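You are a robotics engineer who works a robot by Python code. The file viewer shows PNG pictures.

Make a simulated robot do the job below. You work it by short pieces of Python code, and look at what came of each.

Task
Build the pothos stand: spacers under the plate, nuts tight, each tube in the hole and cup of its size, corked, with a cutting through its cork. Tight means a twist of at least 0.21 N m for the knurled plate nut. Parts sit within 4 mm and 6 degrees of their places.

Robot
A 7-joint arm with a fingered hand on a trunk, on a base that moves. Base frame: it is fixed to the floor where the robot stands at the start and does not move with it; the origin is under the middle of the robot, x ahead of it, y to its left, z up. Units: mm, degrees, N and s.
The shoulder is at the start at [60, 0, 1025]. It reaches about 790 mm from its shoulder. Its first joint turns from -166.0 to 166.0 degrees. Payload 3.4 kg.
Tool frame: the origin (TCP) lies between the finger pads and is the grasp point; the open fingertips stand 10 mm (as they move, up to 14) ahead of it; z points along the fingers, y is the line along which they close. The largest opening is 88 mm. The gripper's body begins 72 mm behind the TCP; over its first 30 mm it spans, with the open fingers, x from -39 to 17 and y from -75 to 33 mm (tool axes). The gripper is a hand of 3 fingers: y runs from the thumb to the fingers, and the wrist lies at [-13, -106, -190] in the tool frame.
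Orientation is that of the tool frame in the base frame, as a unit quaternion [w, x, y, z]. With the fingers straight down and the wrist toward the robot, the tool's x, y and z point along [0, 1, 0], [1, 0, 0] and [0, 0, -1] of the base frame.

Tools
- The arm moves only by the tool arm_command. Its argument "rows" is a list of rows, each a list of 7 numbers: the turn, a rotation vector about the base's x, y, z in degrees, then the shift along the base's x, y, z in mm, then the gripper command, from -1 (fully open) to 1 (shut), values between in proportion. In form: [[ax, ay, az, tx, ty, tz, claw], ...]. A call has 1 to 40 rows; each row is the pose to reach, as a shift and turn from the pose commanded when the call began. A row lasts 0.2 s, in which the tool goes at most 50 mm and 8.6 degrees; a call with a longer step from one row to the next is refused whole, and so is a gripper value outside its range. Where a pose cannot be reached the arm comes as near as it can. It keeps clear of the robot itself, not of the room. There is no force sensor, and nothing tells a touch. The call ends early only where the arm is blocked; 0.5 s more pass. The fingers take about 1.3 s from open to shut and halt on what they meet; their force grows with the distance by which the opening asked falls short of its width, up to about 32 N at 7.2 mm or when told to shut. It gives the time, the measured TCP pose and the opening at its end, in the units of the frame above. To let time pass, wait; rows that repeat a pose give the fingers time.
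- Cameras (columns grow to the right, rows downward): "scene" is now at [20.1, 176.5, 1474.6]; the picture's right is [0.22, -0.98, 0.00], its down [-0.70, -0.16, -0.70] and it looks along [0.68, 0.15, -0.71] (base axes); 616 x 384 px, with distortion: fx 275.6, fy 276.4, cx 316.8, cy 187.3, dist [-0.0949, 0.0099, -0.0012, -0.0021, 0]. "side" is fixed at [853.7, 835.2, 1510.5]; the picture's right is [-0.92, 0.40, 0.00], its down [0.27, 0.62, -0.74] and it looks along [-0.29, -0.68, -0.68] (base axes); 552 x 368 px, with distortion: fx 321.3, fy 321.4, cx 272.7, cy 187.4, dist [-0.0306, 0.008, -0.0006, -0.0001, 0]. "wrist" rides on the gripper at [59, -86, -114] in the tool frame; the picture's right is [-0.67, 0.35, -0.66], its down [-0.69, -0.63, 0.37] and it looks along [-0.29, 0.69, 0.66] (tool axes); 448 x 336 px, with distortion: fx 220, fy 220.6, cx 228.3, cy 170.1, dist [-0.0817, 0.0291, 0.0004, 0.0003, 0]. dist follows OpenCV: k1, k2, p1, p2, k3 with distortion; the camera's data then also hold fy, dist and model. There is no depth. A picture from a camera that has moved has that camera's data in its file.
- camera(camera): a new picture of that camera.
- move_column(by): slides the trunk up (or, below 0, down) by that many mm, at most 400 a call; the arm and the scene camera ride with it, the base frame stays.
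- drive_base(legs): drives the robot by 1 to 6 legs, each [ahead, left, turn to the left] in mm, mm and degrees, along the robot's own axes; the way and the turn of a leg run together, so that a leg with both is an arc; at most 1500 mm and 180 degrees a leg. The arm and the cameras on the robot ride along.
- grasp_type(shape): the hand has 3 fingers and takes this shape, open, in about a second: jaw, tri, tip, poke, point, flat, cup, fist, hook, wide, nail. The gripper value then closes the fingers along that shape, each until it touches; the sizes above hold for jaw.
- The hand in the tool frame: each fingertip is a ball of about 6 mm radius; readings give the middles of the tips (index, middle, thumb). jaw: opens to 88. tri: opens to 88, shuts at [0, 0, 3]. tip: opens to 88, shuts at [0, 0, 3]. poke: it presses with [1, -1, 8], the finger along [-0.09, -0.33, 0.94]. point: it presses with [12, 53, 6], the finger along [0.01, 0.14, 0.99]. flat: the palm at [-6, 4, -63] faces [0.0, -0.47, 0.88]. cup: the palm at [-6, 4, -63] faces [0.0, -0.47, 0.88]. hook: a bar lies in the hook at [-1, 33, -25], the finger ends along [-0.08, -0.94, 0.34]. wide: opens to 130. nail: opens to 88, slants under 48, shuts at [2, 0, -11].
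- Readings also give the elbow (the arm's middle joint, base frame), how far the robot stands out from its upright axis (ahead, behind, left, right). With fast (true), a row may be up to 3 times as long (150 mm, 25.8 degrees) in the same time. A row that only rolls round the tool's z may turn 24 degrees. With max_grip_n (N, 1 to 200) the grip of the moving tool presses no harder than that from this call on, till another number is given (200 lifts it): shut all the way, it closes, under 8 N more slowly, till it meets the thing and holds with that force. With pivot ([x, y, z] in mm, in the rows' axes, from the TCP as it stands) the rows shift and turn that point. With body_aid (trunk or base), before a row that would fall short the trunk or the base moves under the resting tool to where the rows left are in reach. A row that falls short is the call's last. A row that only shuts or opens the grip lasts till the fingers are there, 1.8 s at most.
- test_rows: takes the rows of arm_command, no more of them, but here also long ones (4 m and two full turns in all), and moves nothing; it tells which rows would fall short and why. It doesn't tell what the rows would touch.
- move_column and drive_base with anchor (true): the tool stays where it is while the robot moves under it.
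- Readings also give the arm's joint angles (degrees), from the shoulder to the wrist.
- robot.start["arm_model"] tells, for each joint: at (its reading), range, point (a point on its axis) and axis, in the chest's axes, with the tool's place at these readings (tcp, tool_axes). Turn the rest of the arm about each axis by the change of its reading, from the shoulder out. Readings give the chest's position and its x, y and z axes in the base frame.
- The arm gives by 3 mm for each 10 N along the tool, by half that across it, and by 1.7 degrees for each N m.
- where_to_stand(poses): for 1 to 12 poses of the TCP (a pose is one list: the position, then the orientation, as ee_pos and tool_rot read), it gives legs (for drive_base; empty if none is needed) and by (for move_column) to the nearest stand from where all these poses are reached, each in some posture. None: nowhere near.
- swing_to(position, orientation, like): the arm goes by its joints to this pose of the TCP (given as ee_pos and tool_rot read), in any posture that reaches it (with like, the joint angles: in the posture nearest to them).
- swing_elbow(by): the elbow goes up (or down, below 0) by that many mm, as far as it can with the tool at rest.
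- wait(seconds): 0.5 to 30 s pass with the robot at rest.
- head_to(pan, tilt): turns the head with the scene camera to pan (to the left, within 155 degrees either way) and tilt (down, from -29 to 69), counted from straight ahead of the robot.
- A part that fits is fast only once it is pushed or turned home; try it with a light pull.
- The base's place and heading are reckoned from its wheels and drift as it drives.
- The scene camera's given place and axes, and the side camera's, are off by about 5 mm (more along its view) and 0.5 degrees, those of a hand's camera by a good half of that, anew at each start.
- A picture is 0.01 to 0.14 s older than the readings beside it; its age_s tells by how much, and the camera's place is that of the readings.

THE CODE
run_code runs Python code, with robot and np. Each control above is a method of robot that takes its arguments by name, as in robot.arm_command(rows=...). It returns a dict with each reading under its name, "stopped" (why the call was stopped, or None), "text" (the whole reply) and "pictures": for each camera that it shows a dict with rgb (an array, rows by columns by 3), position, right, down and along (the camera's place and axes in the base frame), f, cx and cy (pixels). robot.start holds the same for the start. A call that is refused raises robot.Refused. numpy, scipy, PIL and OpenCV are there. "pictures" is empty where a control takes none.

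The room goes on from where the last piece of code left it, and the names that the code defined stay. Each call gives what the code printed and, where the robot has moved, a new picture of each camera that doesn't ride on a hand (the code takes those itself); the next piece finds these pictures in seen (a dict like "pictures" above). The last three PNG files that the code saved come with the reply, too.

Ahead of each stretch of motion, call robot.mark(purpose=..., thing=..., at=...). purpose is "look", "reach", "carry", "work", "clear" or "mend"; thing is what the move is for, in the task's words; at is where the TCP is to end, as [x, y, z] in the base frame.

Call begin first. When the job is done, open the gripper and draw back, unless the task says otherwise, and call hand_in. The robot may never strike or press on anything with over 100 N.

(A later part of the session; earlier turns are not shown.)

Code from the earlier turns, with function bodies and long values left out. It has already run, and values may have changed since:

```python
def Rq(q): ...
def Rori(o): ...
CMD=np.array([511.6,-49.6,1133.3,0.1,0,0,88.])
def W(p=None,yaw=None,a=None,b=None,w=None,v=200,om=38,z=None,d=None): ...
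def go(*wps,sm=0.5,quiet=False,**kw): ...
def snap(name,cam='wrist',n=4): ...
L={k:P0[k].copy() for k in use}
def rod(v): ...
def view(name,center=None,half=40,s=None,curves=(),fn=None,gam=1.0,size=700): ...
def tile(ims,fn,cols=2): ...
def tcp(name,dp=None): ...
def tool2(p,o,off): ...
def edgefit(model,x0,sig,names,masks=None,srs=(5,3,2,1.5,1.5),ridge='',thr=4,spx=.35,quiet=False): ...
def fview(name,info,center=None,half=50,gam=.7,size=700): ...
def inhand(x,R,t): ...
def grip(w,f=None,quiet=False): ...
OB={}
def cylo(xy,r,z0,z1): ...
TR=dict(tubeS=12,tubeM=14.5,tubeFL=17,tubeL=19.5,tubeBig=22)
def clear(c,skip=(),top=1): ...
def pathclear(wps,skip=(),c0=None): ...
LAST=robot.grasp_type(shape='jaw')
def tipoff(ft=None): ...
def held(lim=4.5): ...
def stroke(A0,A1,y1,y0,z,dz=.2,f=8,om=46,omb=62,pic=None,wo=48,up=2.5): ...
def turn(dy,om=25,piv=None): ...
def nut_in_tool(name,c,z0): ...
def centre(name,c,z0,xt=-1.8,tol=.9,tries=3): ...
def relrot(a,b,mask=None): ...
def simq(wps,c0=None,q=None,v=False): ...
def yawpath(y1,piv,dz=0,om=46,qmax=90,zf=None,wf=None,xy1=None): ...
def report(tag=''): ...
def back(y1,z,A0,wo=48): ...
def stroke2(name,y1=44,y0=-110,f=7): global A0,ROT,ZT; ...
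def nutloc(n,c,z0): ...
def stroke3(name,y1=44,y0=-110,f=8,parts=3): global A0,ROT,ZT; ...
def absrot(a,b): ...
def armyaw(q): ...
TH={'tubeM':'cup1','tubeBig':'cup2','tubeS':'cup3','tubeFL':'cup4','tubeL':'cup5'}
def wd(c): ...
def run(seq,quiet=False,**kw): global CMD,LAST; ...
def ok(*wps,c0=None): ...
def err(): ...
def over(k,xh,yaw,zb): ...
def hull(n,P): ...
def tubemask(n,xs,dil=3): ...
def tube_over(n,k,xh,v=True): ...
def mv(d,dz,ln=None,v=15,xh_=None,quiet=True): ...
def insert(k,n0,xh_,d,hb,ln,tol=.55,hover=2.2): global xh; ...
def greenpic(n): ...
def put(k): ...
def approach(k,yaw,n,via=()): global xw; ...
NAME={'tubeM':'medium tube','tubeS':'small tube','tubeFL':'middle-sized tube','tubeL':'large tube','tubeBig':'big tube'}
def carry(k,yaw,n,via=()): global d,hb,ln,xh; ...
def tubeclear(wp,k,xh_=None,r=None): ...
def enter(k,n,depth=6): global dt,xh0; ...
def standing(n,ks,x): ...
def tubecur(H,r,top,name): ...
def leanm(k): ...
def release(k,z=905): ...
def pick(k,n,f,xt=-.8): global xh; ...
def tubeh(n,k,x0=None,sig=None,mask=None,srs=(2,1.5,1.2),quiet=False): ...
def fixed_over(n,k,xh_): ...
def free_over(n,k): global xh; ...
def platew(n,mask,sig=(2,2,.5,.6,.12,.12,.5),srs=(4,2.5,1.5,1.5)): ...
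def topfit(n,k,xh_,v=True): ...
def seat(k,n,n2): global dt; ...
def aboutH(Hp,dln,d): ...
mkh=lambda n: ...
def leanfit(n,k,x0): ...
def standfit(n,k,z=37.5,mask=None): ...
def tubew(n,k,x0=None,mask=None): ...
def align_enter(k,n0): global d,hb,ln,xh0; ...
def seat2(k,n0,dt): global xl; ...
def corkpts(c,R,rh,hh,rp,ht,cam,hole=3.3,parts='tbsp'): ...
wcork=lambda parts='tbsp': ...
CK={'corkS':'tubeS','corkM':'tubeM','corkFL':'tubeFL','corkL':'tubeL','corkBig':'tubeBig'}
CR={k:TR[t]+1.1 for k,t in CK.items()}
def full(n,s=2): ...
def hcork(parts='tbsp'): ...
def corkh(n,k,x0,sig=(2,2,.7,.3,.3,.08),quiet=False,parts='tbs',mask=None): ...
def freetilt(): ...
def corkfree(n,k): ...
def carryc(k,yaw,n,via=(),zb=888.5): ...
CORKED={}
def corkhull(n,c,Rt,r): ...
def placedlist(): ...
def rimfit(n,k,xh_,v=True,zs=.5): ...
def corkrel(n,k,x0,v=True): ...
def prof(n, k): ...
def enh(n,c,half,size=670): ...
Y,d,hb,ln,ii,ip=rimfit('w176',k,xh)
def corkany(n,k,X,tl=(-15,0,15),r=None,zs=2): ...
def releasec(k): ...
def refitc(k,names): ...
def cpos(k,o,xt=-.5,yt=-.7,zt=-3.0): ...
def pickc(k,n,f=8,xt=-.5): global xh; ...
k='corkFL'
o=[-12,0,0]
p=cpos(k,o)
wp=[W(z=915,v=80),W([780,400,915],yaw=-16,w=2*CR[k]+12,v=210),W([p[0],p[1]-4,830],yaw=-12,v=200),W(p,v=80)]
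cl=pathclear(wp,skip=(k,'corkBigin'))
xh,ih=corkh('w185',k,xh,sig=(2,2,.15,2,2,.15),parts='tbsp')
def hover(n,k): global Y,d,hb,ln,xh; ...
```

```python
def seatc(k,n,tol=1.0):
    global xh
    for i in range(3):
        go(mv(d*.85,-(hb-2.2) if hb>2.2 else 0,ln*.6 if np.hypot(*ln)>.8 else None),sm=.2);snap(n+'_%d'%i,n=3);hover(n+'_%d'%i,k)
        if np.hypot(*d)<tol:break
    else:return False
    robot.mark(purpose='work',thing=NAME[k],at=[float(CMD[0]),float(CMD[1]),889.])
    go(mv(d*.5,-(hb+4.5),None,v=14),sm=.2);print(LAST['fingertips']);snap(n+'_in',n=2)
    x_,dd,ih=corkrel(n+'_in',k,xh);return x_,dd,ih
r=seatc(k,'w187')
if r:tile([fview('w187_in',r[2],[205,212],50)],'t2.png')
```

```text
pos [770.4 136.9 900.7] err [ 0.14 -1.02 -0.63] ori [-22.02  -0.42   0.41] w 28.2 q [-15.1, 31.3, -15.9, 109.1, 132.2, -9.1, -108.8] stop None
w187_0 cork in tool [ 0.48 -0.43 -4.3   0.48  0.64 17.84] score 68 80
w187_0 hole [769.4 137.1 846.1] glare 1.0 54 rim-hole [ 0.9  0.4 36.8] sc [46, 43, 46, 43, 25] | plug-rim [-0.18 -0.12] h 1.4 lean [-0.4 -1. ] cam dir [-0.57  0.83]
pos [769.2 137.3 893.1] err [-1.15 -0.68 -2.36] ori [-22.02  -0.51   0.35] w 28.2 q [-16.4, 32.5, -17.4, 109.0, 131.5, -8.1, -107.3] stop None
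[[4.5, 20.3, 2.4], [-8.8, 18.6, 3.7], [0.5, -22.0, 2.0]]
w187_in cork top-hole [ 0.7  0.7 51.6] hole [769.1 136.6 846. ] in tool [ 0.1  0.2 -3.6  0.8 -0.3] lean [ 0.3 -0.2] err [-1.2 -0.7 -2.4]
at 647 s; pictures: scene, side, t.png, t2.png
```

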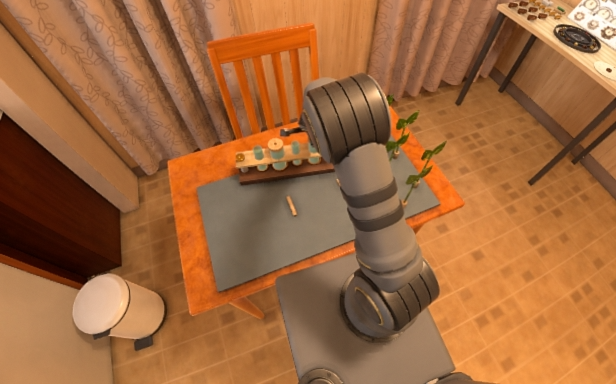

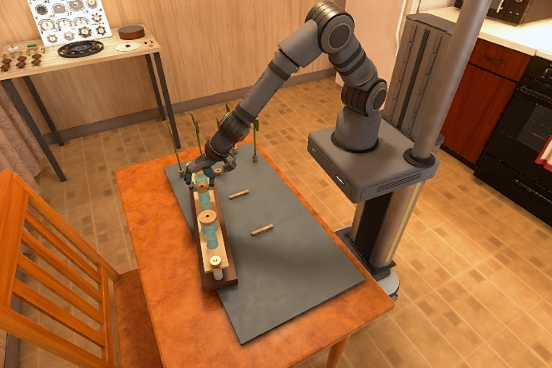

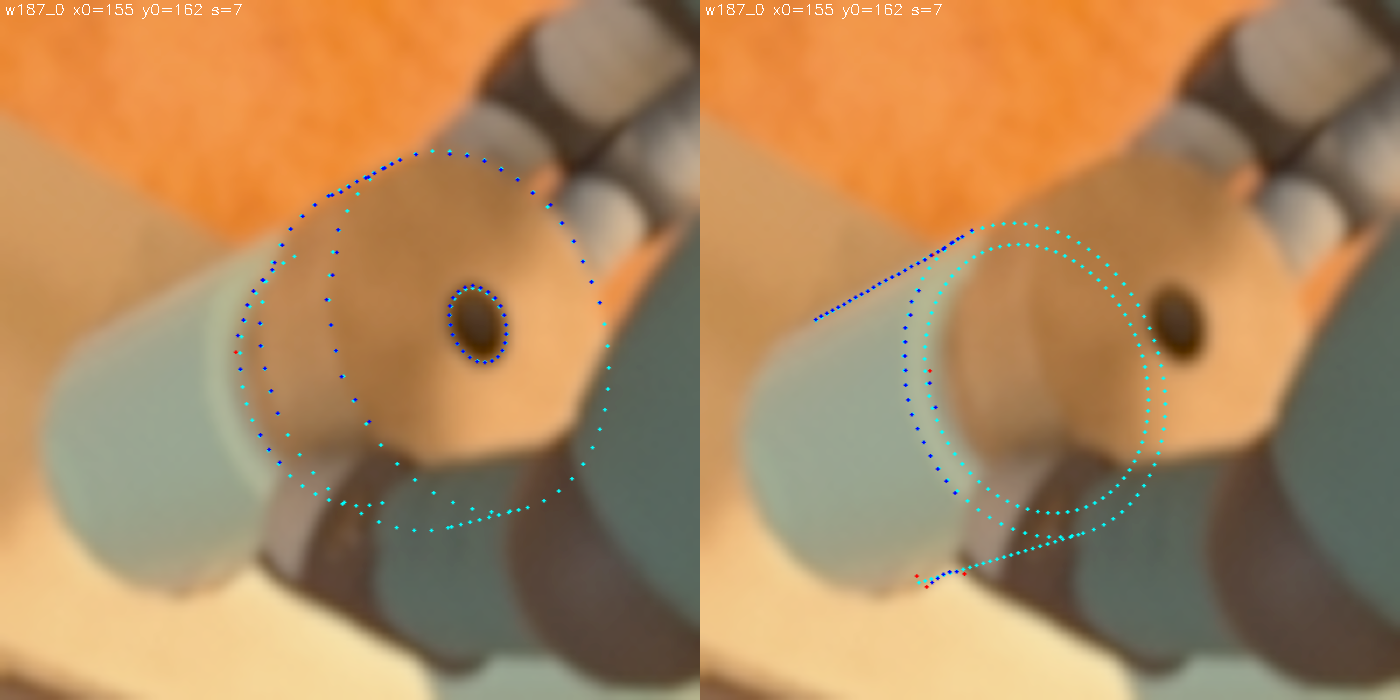

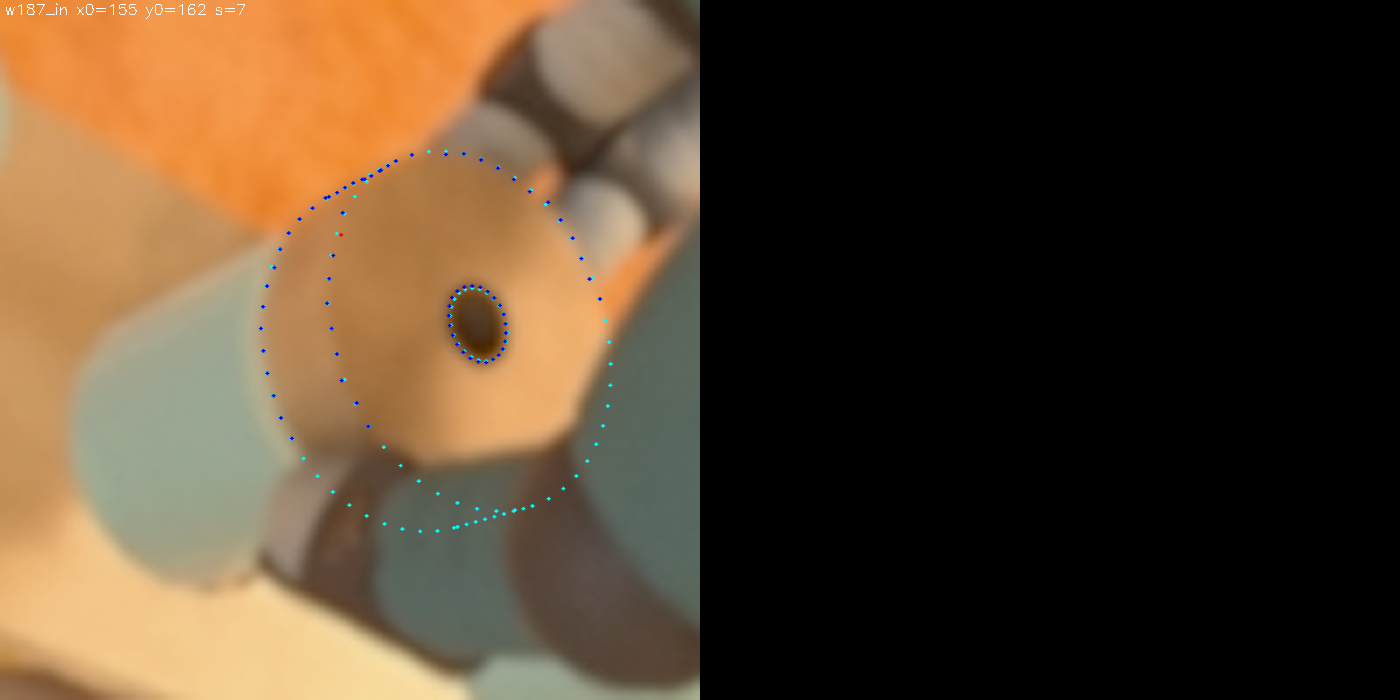

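```python
go(W(z=886.5,v=14),sm=.2);snap('w188',n=2);corkrel('w188',k,xh);z0=LAST['ee_pos'][2]
go(W(z=894.3,v=12),sm=.2);print('rose',LAST['ee_pos'][2]-z0);snap('w189',n=2);corkrel('w189',k,xh)
tile([view(n,[200,212],half=48,gam=1.2,size=600) for n in['w187_in','w188','w189']]+[enh(n,[200,212],48,600) for n in['w187_in','w188','w189']],'t.png',3)
```

```text
pos [769.2 136.8 886.2] err [-1.15 -1.18 -0.3 ] ori [-22.02  -0.57   0.44] w 27.5 q [-18.4, 34.1, -19.7, 109.1, 130.8, -6.4, -105.2] stop None
w188 cork top-hole [-0.8  2.2 44.1] hole [769.7 137.4 846.1] in tool [ 2.3 -1.7 -4.1 -1.9 -6.6] lean [-0.   6.5] err [-1.2 -1.2 -0.3]
pos [771.1 137.8 892.6] err [ 0.75 -0.18 -1.7 ] ori [-22.02  -0.51   0.35] w 26.9 q [-16.4, 32.8, -17.4, 108.8, 130.9, -8.0, -106.5] stop None
rose 6.399999999999977
w189 cork top-hole [ 1.   2.6 50.6] hole [769.6 137.5 846.2] in tool [ 2.1 -1.7 -4.1 -3.2 -6.1] lean [-1.3  6.6] err [ 0.7 -0.2 -1.7]
at 650 s; pictures: scene, side, t.png
```

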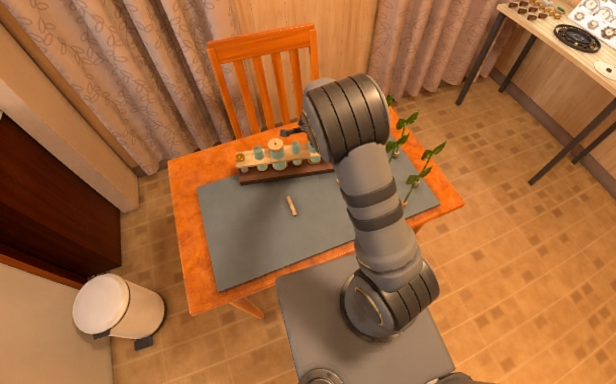

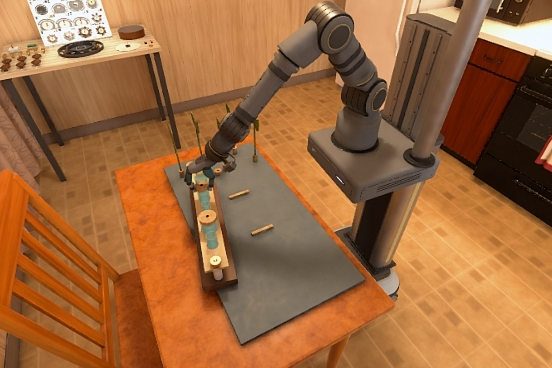

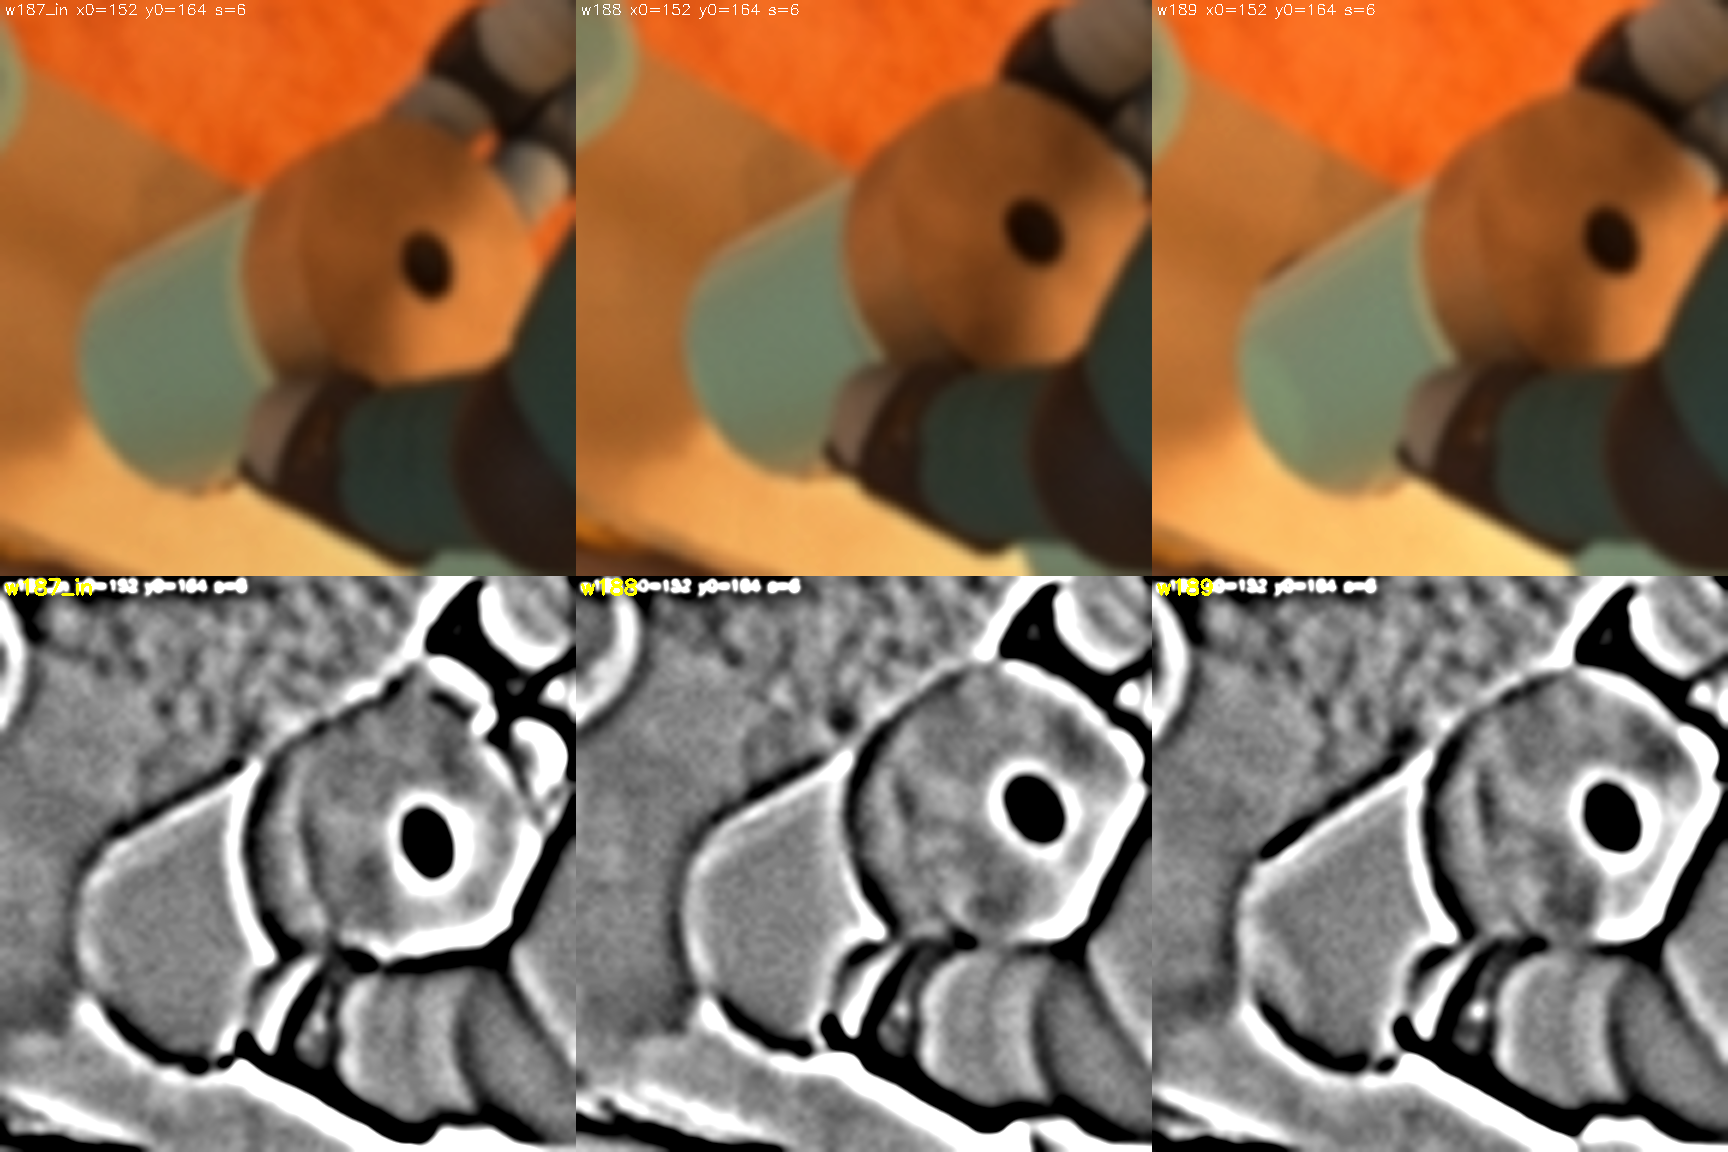

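```python
go(W(z=888.3,v=16),sm=.2);releasec(k);snap('w190',n=2);x,c,Rt,ii=corkany('w190',k,np.array([770,138.,893.5]),tl=(0,),r=CR[k]-.15,zs=1)
tile([fview('w190',ii,[205,212],50),full('w190')],'t.png')
def sweep(k,sk,yaws,As,Bs,w,ups=(0,12,25)):
    res=[]
    for y in yaws:
      for a in As:
        for b in Bs:
            p=tool2(L[k]-[0,0,5.8],[y,a,b],[-.5,-.7,3]);cs=[clear(np.r_[p+[0,0,u],y,a,b,w],(k,)+sk,top=3) for u in ups];m=min(cs,key=lambda c:c[0][0]);res.append((m[0][0],y,a,b,m))
    return sorted(res,key=lambda r:-r[0])
for r in sweep('corkS',(),range(-110,-69,5),(-3,0,3),(-12,-9,-6,-3,0),35)[:8]:print(r)
```

```text
pos [770.  137.8 887.6] err [-0.35 -0.18 -0.7 ] ori [-22.02  -0.42   0.41] w 26.9 q [-17.8, 34.0, -19.0, 108.9, 130.3, -6.7, -105.1] stop None
open 45.9
w190 score 68 [ 0.2  1.3 -7.9 -0.3 -0.6 17.8] top [771.2 136.4 894.7] lean [-0.7  0.5]
(7.5, -90, 3, -12, [(7.5, 'nutB', 15), (8.3, 'tubeLin', 15), (9.0, 'c3h', 5)])
(7.5, -90, 3, -9, [(7.5, 'c3l', 12), (9.0, 'c3h', 5), (9.3, 'tubeLin', 15)])
(6.7, -95, 0, -9, [(6.7, 'c3h', 5), (7.3, 'nutB', 15), (10.1, 'tubeLin', 15)])
(6.7, -95, 0, -6, [(6.7, 'c3h', 5), (8.7, 'c3s', 10), (10.0, 'tubeLin', 15)])
(6.7, -95, 3, -12, [(6.7, 'c3h', 5), (8.3, 'nutB', 15), (12.3, 'postR', 15)])
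(6.7, -95, 3, -9, [(6.7, 'c3h', 5), (10.7, 'c3l', 12), (11.6, 'nutB', 15)])
(5.4, -95, 3, -6, [(5.4, 'c3l', 12), (6.7, 'c3h', 5), (8.6, 'c3s', 10)])
(4.5, -95, 0, -12, [(4.5, 'nutB', 15), (6.7, 'c3h', 5), (9.8, 'postR', 15)])
at 652 s; pictures: scene, side, t.png
```

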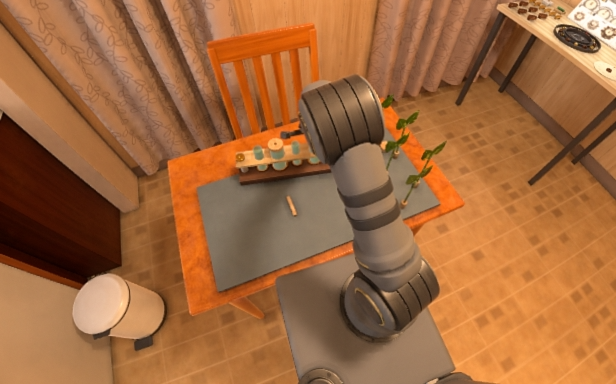

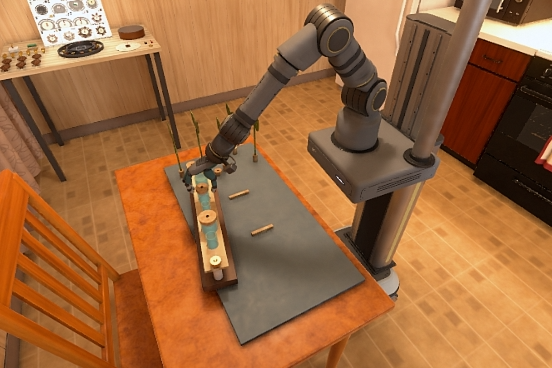

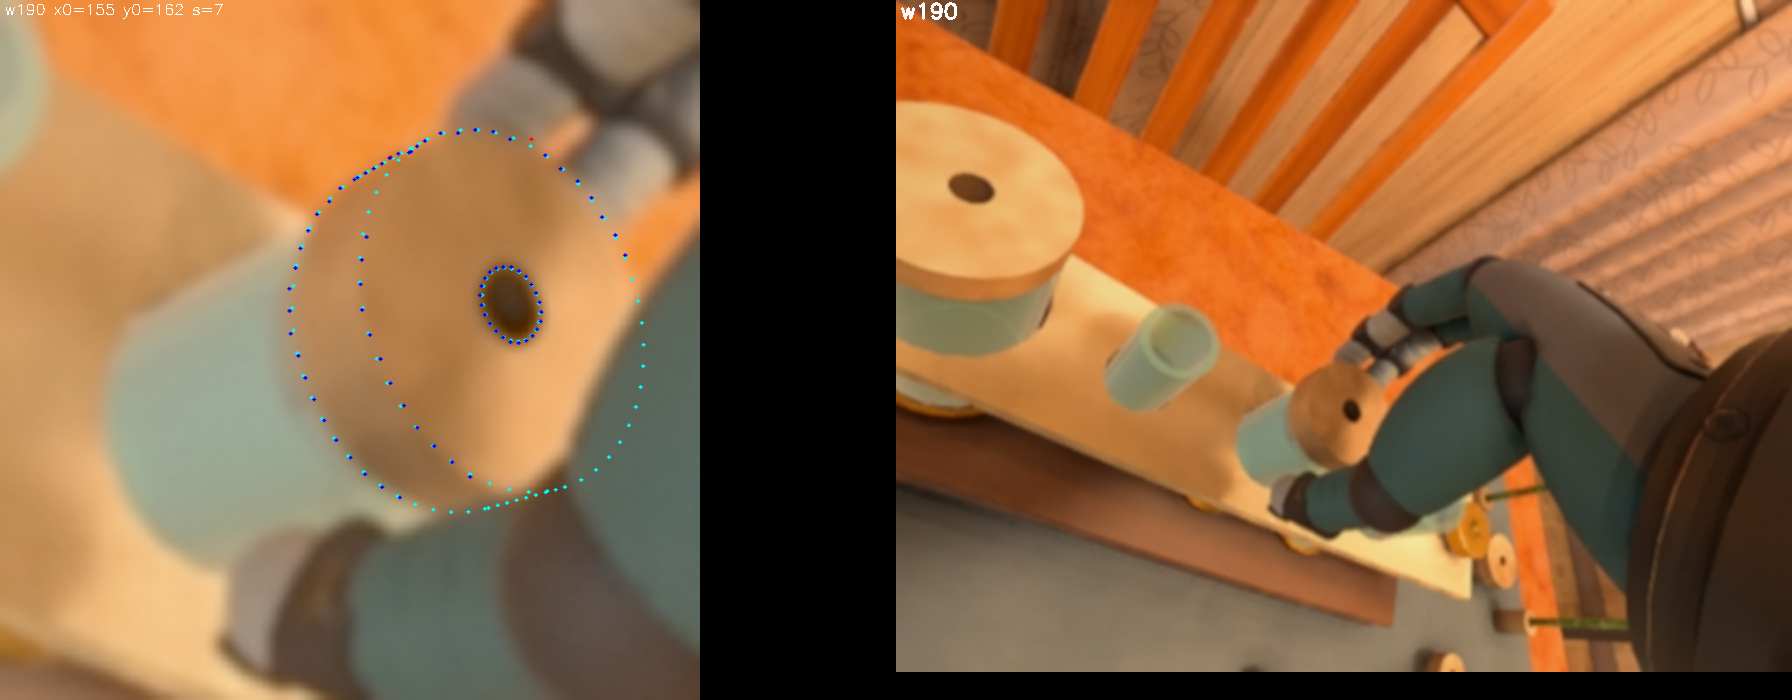

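```python
for r in sweep('corkS',(),np.arange(-100,-79,2.5),(0,2,4,6),(-14,-12,-10,-8,-6),34)[:8]:print(r)
k='corkS';o=[-92.5,2,-9];p=tool2(L[k]-[0,0,5.8],o,[-.5,-.7,3]);print(p)
for dd in([0,0,15],[0,5,30],[0,10,45],[0,15,60],[0,20,90],[5,40,110],[10,60,130],[0,0,60],[0,0,90],[5,10,90]):print(dd,clear(np.r_[p+dd,o,34],(k,),top=3))
print(simq([W(z=915),W([700,40,915],-80,0,-5),W(p+[0,15,60],*o),W(p)]),wd(np.r_[p,o]))
```

```text
(8.6, np.float64(-90.0), 4, -12, [(8.6, 'c3h', 5), (8.8, 'nutB', 15), (10.6, 'tubeLin', 15)])
(8.6, np.float64(-90.0), 6, -14, [(8.6, 'c3h', 5), (8.9, 'nutB', 15), (12.0, 'postR', 15)])
(8.6, np.float64(-90.0), 6, -12, [(8.6, 'c3h', 5), (10.1, 'c3l', 12), (11.6, 'nutB', 15)])
(8.6, np.float64(-87.5), 6, -14, [(8.6, 'nutB', 15), (9.7, 'c3h', 5), (10.4, 'tubeLin', 15)])
(8.6, np.float64(-87.5), 6, -12, [(8.6, 'c3l', 12), (9.7, 'c3h', 5), (11.4, 'tubeLin', 15)])
(8.2, np.float64(-90.0), 4, -10, [(8.2, 'c3l', 12), (8.6, 'c3h', 5), (11.2, 'tubeLin', 15)])
(7.5, np.float64(-92.5), 2, -10, [(7.5, 'c3h', 5), (8.8, 'nutB', 15), (10.4, 'tubeLin', 15)])
(7.5, np.float64(-92.5), 2, -8, [(7.5, 'c3h', 5), (8.7, 'c3l', 12), (10.8, 'tubeLin', 15)])
[681.93 -55.24 779.06]
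[0, 0, 15] [(7.5, 'c3h', 5), (10.5, 'c3l', 12), (12.0, 'c3s', 5)]
[0, 5, 30] [(10.5, 'c3s', 5), (12.8, 'c3l', 13), (13.8, 'c3h', 5)]
[0, 10, 45] [(10.1, 'c3s', 5), (12.1, 'c3l', 10), (25.8, 'c4l', 11)]
[0, 15, 60] [(10.6, 'c3s', 4), (12.2, 'c3l', 10), (26.9, 'c4l', 0)]
[0, 20, 90] [(8.4, 'c3l', 3), (10.7, 'c3s', 4), (24.4, 'c4l', 0)]
[5, 40, 110] [(14.9, 'c3l', 3), (17.0, 'c3s', 3), (41.4, 'c4l', 0)]
[10, 60, 130] [(21.4, 'c3l', 3), (34.6, 'c3s', 3), (58.1, 'nutB', 6)]
[0, 0, 60] [(10.6, 'c3l', 12), (12.0, 'c3s', 5), (13.4, 'c4l', 0)]
[0, 0, 90] [(6.9, 'c3l', 3), (9.2, 'c4l', 0), (12.0, 'c3s', 5)]
[5, 10, 90] [(12.6, 'c3l', 3), (13.3, 'c4l', 0), (15.1, 'c3s', 5)]
(array([ -3.,  60., -24.,  88., 156., -40., -81.]), 29, np.float64(0.0)) 457.91046388105326
at 652 s; pictures: none, as the robot has not moved
```

```python
k='corkS';o=[-91,3,-10];pS=tool2(L[k]-[0,0,5.8],o,[-.5,-.7,3])-[.3,-.8,-1.6]
wp=[W(z=916,v=80),W([715,50,920],-70,2,-7,w=35,v=170),W(pS+[6,28,95],*o,v=170),W(pS+[2,3,22],v=110)]
cl=pathclear(wp,skip=(k,'corkFLin','tubeFLin'));print(cl,pathclear(wp[1:],skip=(k,),c0=np.r_[CMD[:2],916,CMD[3:]]),simq(wp),ok(*wp))
if cl[0][0]>6.5:
    robot.mark(purpose='reach',thing=NAME[k],at=pS.tolist());go(*wp,sm=.4);snap('w191',n=2);xh,ii=corkfree('w191',k);print(inhand(xh,*tcp('w191'))[0])
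    snap('sd191','side');snap('sc191','scene')
    tile([full('w191'),fview('w191',ii,L[k],48),view('sd191',CMD[:3]+[30,40,70],half=50),view('sc191',CMD[:3]+[30,40,70],half=50)],'t.png')
```

```text
((11.4, 'c3h', 5), array([684., -51., 803., -91.,   3., -10.,  35.])) ((11.4, 'c3h', 5), array([684., -51., 803., -91.,   3., -10.,  35.])) (array([ -3.,  56., -23.,  90., 155., -42., -84.]), 26, np.float64(0.0)) True
pos [684.  -53.2 801.8] err [ 0.3  -1.73 -0.83] ori [-90.86   3.26  -9.89] w 36.0 q [6.0, 54.1, -11.4, 89.3, 142.1, -45.0, -76.6] stop None
expected [ 0.3  2.3 19.8]
w191 cork in tool [ 0.15  2.52 20.01 -3.14  9.7  13.  ] score 78 89
[680.87 -54.65 781.85]
at 656 s; pictures: scene, side, t.png
```

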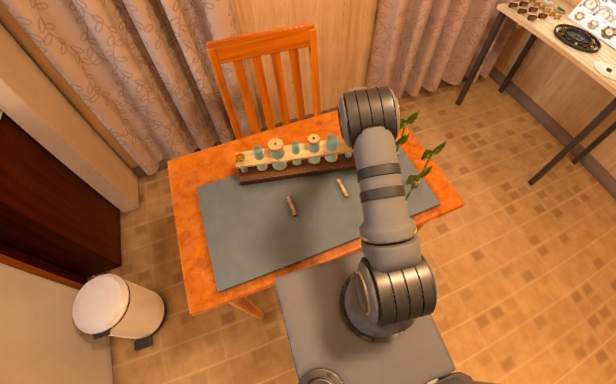

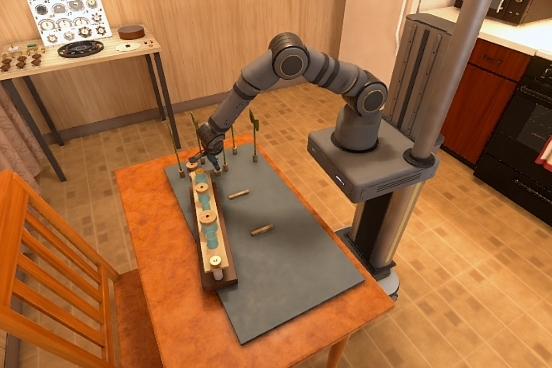

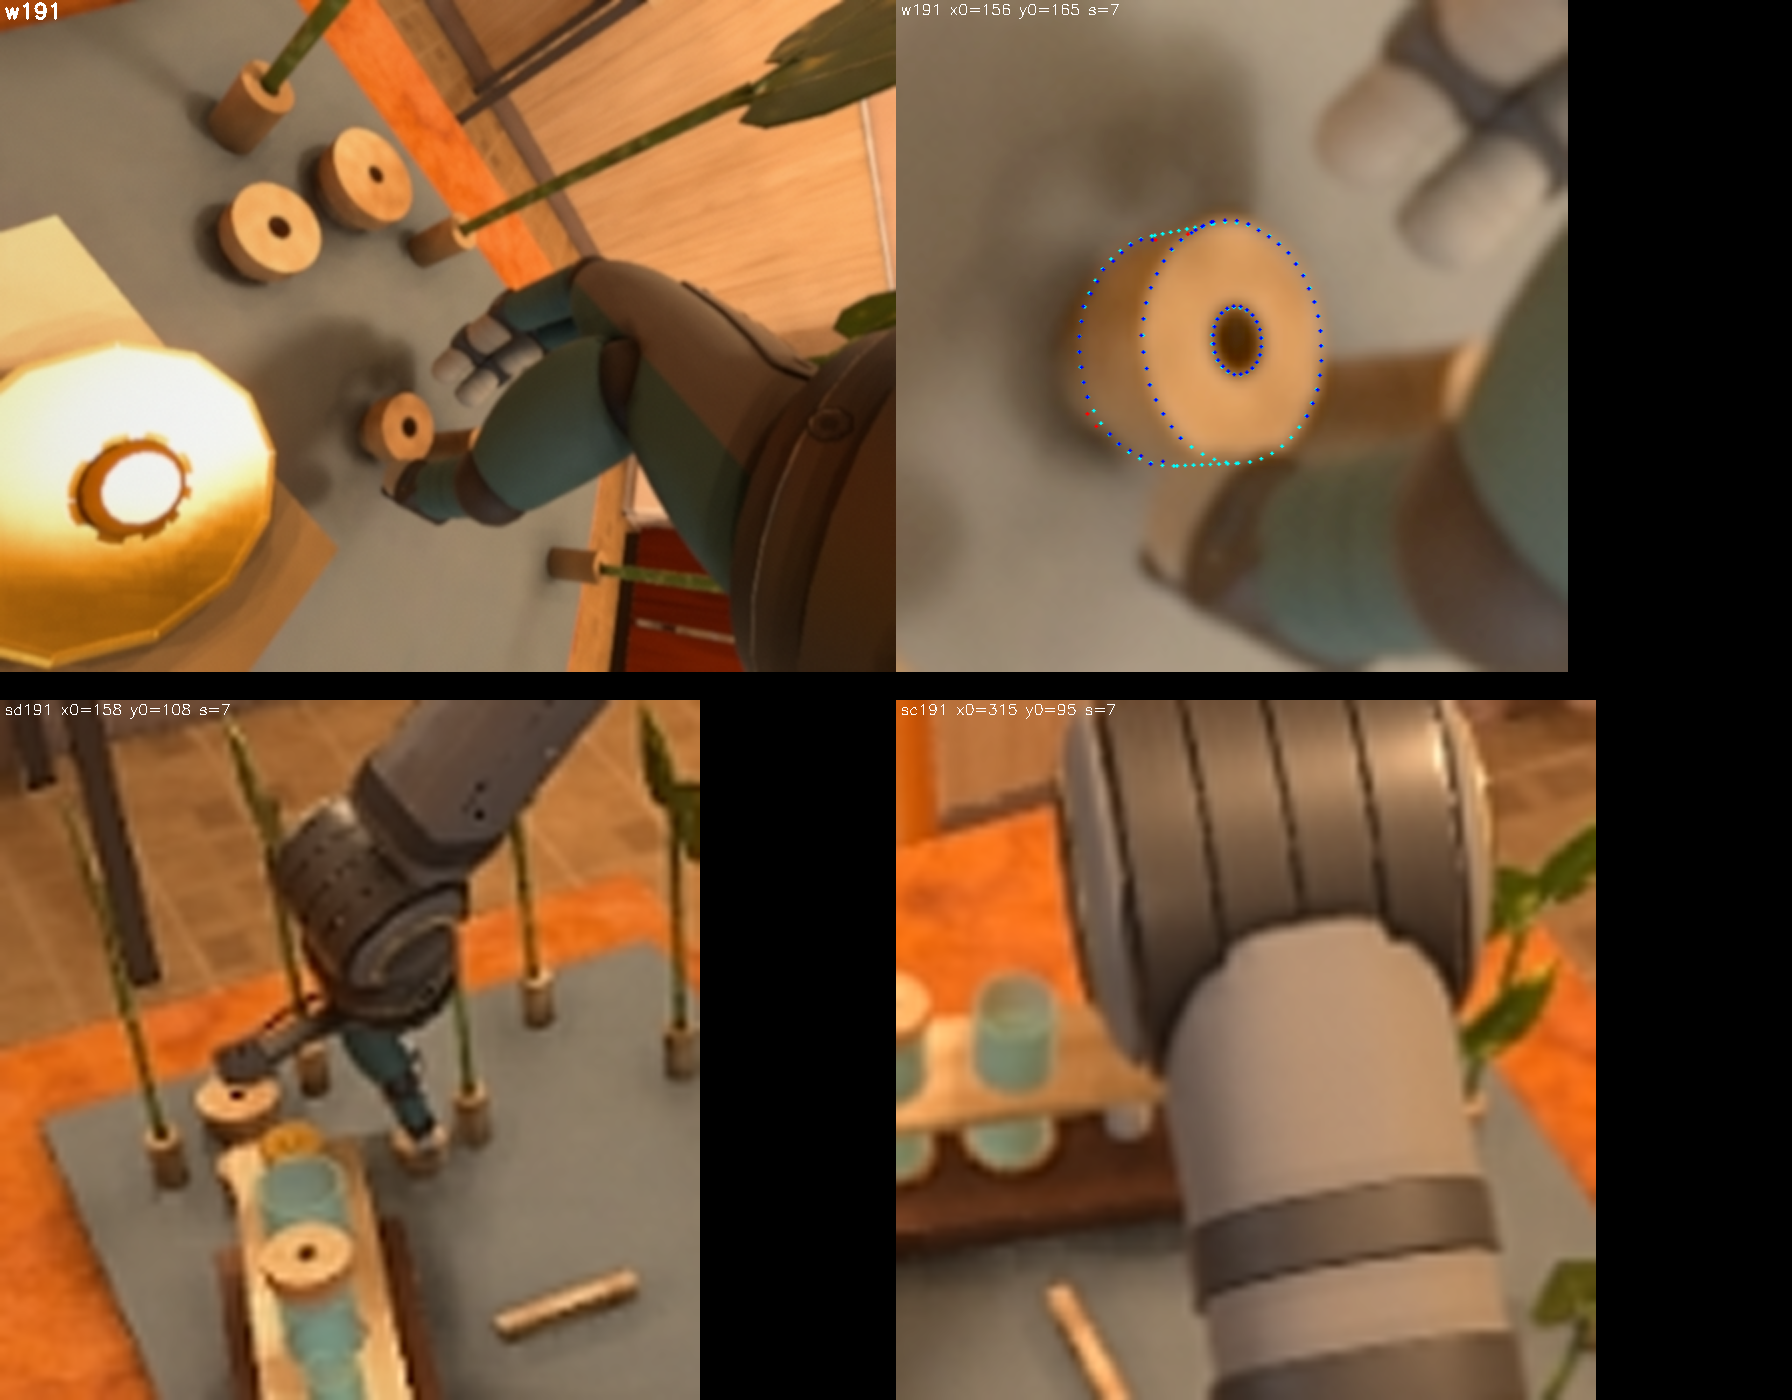

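```python
def pickc(k,n,f=8,xt=-.5,zt=-2.8):
    global xh
    for i in range(3):
        snap(n+'o',n=2);xh,ii=corkfree(n+'o',k);R=Rori(CMD[3:6]);m=xh[:3]+rod([xh[3],xh[4],0])@[0,0,5.8]-[xt,-.7,zt+5.8]
        if abs(m[0])<1.25 and abs(m[1])<2.2 and abs(m[2])<1.9 or i==2:break
        q=CMD.copy();q[:3]+=R@(m*[.75,.6,.6]);run([q],quiet=True)
    grip(0,f);print(tipoff());H=L[TH[CK[k]]];OB.pop(k,None)
    robot.mark(purpose='carry',thing=NAME[k],at=[float(H[0]),float(H[1]),891.]);return ii
L[k][:2]=[680.9,-54.6];pS=tool2(L[k]-[0,0,5.8],o,[-.5,-.7,3])-[.3,-1.2,-1.2]
go(W(pS,v=50),sm=.3);ii=pickc(k,'w192',f=7);z_=xh[2]
go(W(d=[2,4,28],v=60),sm=.3);print(LAST['fingertips'],tipoff());snap('w192',n=2)
xh,ih=corkh('w192',k,xh,sig=(2,2,.2,2,2,.15),parts='tbsp');tile([fview('w192o',ii,[212,212],40),fview('w192',ih,[212,212],40)],'t.png')
```

```text
pos [681.5 -54.5 778. ] err [-0.1  -0.23 -2.23] ori [-90.85   3.26  -9.78] w 36.0 q [6.4, 57.8, -11.4, 87.9, 141.2, -43.1, -74.8] stop None
expected [-1.5 -1.6 -3.1]
w192o cork in tool [-1.61 -1.74 -2.89 -3.13  9.72 12.98] score 70 81
grip 20.0 [[5.0, 17.3, 3.0], [-10.0, 15.1, 4.2], [0.5, -15.9, 2.3]]
[-0.3  1.1 17. ]
pos [683.7 -50.4 805.7] err [ 0.1  -0.13 -2.53] ori [-90.84   3.15  -9.78] w 19.9 q [6.4, 53.0, -10.6, 90.0, 141.2, -45.5, -76.0] stop None
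[[4.9, 15.2, 3.3], [-9.6, 13.5, 4.5], [-0.2, -16.7, 2.4]] [-0.6 -0.3 16.4]
w192 cork in tool [-1.84 -0.47 -2.84 -1.02 11.17 12.86] score 76 87
at 660 s; pictures: scene, side, t.png
```

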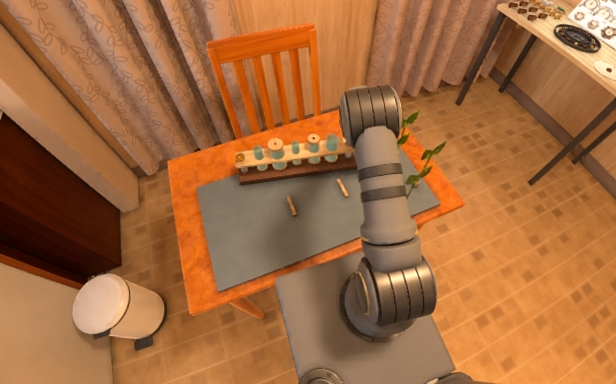

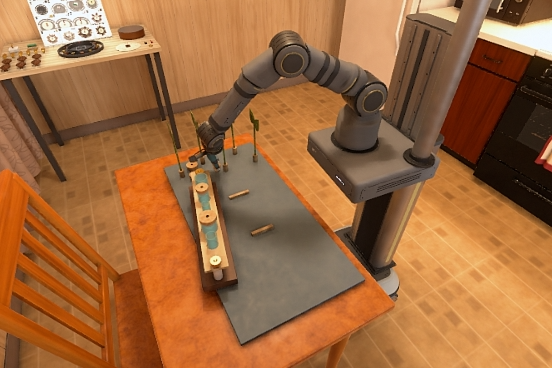

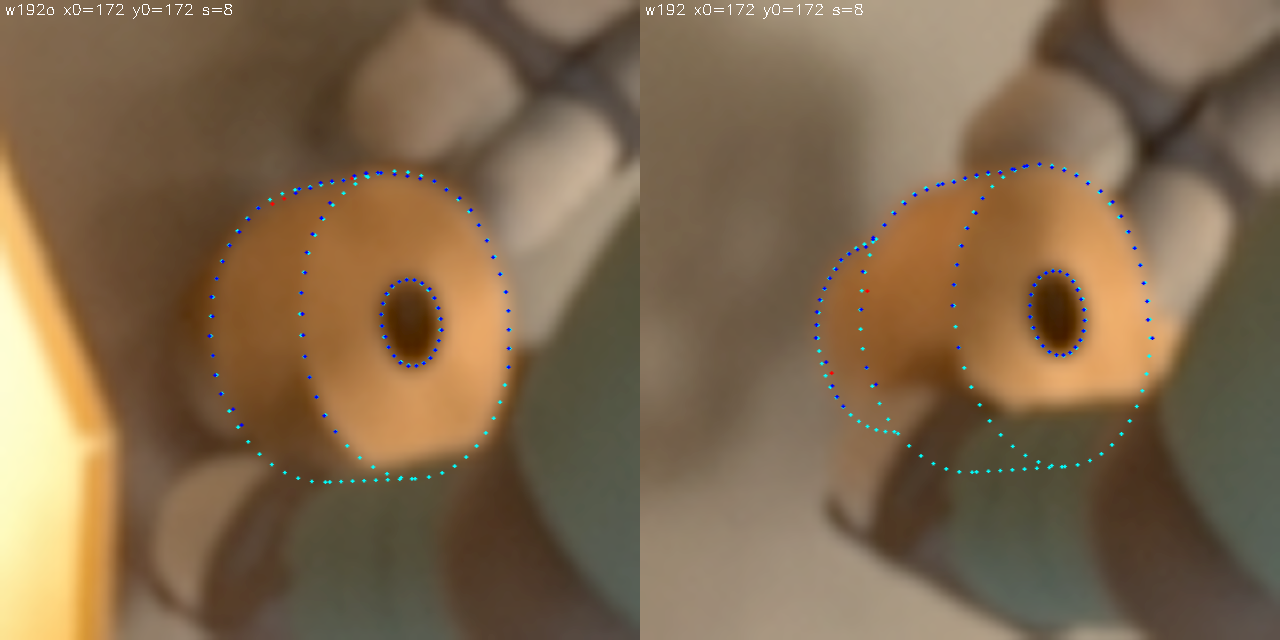

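```python
L['cup3'][:2]+=[-.3,.8]
carryc(k,-28,'w193',via=[W([689,-25,878],v=150),W([712,70,926],yaw=-66,v=190)],zb=887.5);hover('w193',k)
for n in['w190','w186']:standfit(n,'tubeS',36.6)
```

```text
((10.7, 'tubeSin', 2), array([778., 195., 907., -28.,   1., -11.,   0.])) (array([-13.,  37.,   2.,  96., 124., -39., -99.]), 20, np.float64(0.0)) (6.7, 'corkFLin', array([756., 154., 921.]))
pos [779.1 195.4 904.4] err [ 0.64 -0.01 -2.15] ori [-28.08   1.28 -11.28] w 19.7 q [-12.4, 37.7, 2.4, 94.8, 124.1, -39.5, -99.9] stop None
[[4.9, 15.2, 3.3], [-9.5, 14.2, 4.4], [0.4, -17.2, 3.4]] [-1.2 -0.5 16.8]
w193 cork in tool [-1.79 -0.65 -2.81 -1.55  9.69 12.84] score 81 90
w193 hole [777.5 194.2 846.1] glare 0.3 57 rim-hole [-0.3 -0.5 36.3] sc [64, 64, 64, 49, 40] | plug-rim [ 1.08 -0.49] h 4.0 lean [0.6 1.5] cam dir [-0.3   0.95]
w190 tubeS top-hole [ 0.2 -0.3 37.2] score 113 hole [777.1 194.3 846.3]
w186 tubeS top-hole [-0.1 -0.8 37.4] score 112 hole [777.9 196.  846.1]
at 663 s; pictures: scene, side, t.png
```

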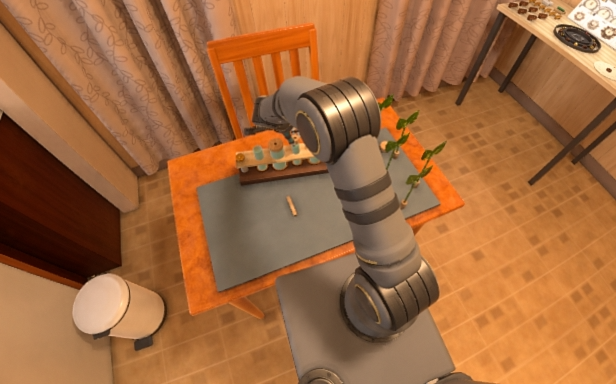

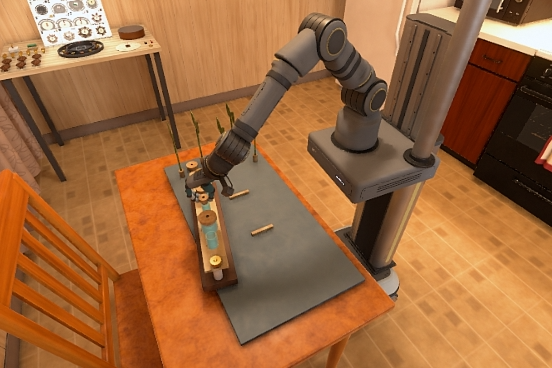

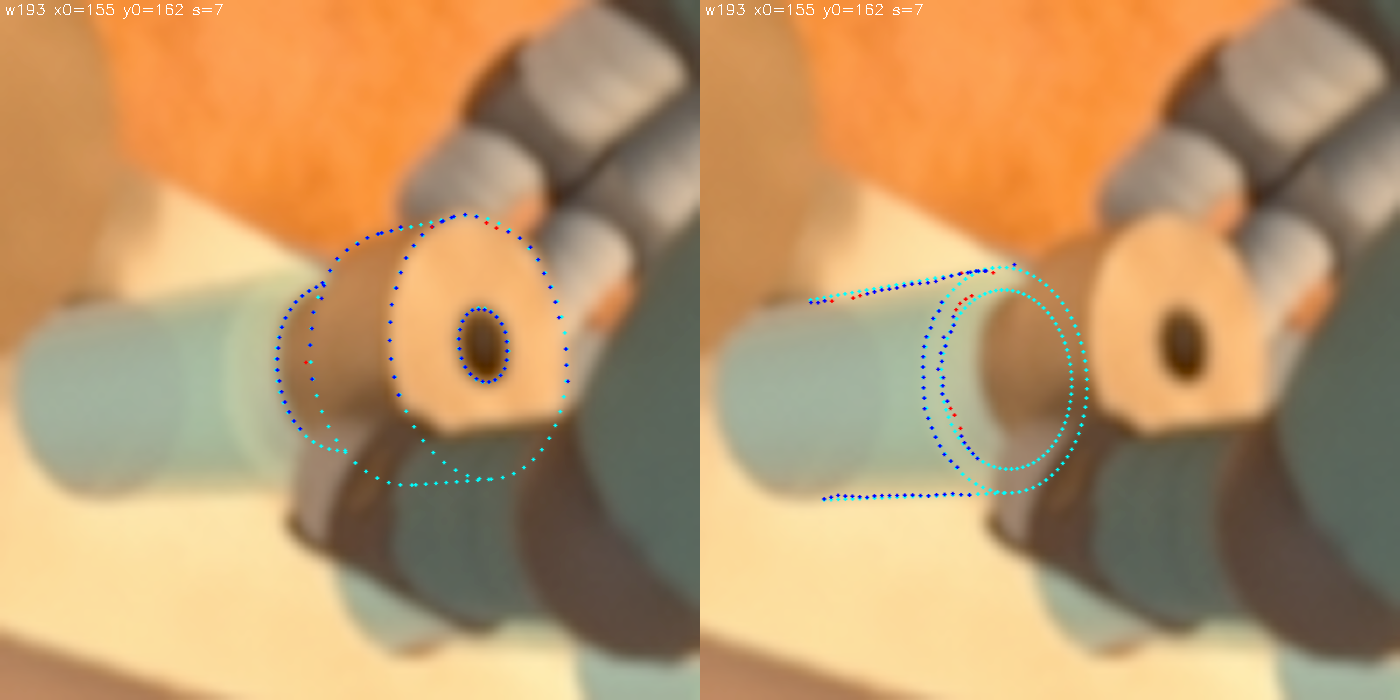

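```python
def homec(k,n,r):
    x_,dd,ih=r
    if np.abs(x_[:5]-xh[:5]).max()>3 or err()[2]>.6:print('check: moved in hand or force');return False
    zt=893.6-(Rori(CMD[3:6])@xh[:3])[2];go(W(z=zt-1.0,v=14),sm=.2);releasec(k);snap(n,n=2)
    x,c,Rt,ii=corkany(n,k,np.r_[L[TH[CK[k]]][:2],893.6],tl=(0,),r=CR[k]-.15,zs=1) if abs(CMD[5])<4 else corkany(n,k,np.r_[L[TH[CK[k]]][:2],893.6],tl=(-10,0,10),r=CR[k]-.15,zs=1)
    tile([fview(n,ii,[205,212],50),full(n)],'t2.png');return True
r=seatc(k,'w194')
if r:homec(k,'w195',r)
```

```text
pos [778.6 194.5 902.5] err [ 1.17 -1.04 -2.3 ] ori [-28.13   1.3  -10.19] w 19.7 q [-12.2, 37.1, 2.2, 96.0, 123.7, -38.0, -98.7] stop None
w194_0 cork in tool [-1.81 -0.62 -2.76 -1.7   9.72 12.84] score 82 90
w194_0 hole [778.  194.7 846.1] glare 0.3 58 rim-hole [-0.4 -0.6 36.3] sc [49, 43, 49, 43, 32] | plug-rim [-0.04 -0.48] h 2.3 lean [-0.1  0.6] cam dir [-0.32  0.95]
pos [778.8 195.9 896.8] err [ 1.35  0.12 -1.19] ori [-28.12   1.24 -10.09] w 18.9 q [-12.6, 37.9, 1.9, 96.1, 122.9, -37.5, -97.6] stop None
[[4.9, 15.2, 3.3], [-9.5, 14.2, 4.4], [0.1, -17.1, 2.8]]
w194_in cork top-hole [-0.2 -0.1 53.6] hole [779.  194.5 846.1] in tool [-1.   0.2 -2.7 -1.6  1.8] lean [3.6 7.5] err [ 1.4  0.1 -1.2]
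check: moved in hand or force
at 666 s; pictures: scene, side, t.png
```

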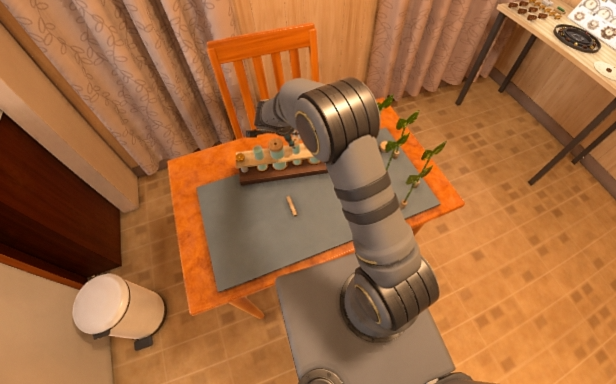

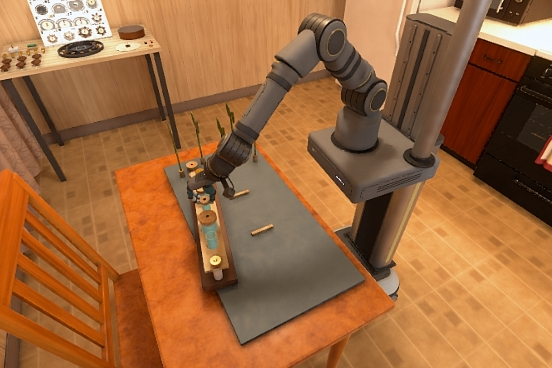

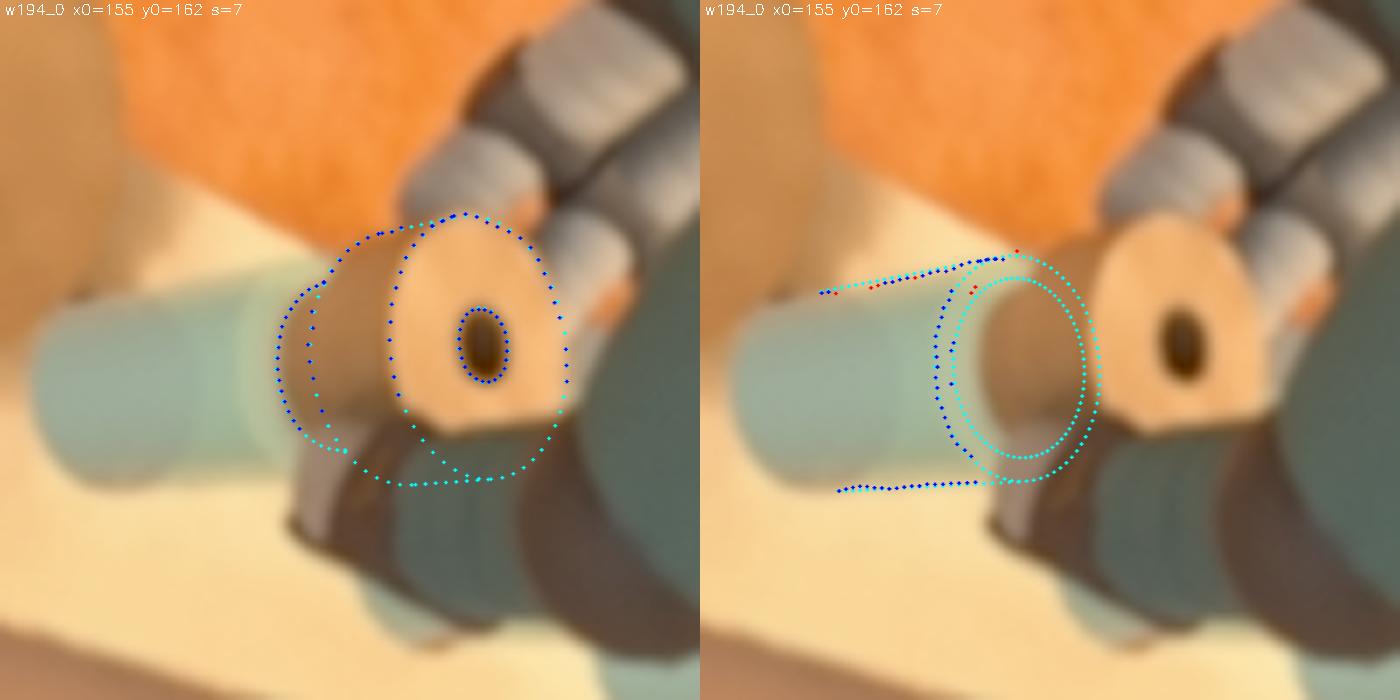

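```python
x,c,Rt,ii=corkany('w194_in',k,np.r_[778,194.5,899.6],tl=(-10,0,10),r=CR[k]-.15,zs=1)
tile([view('w194_0',[212,212],half=40),view('w194_in',[212,212],half=40),fview('w194_in',r[2],[212,212],40),fview('w194_in',ii,[212,212],40)],'t.png')
```

```text
w194_in score 65 [-0.7 -0.1 -3.1 -1.9  1.6 12.9] top [778.7 194.9 900. ] lean [3.4 7.9]
at 666 s; pictures: t.png
```

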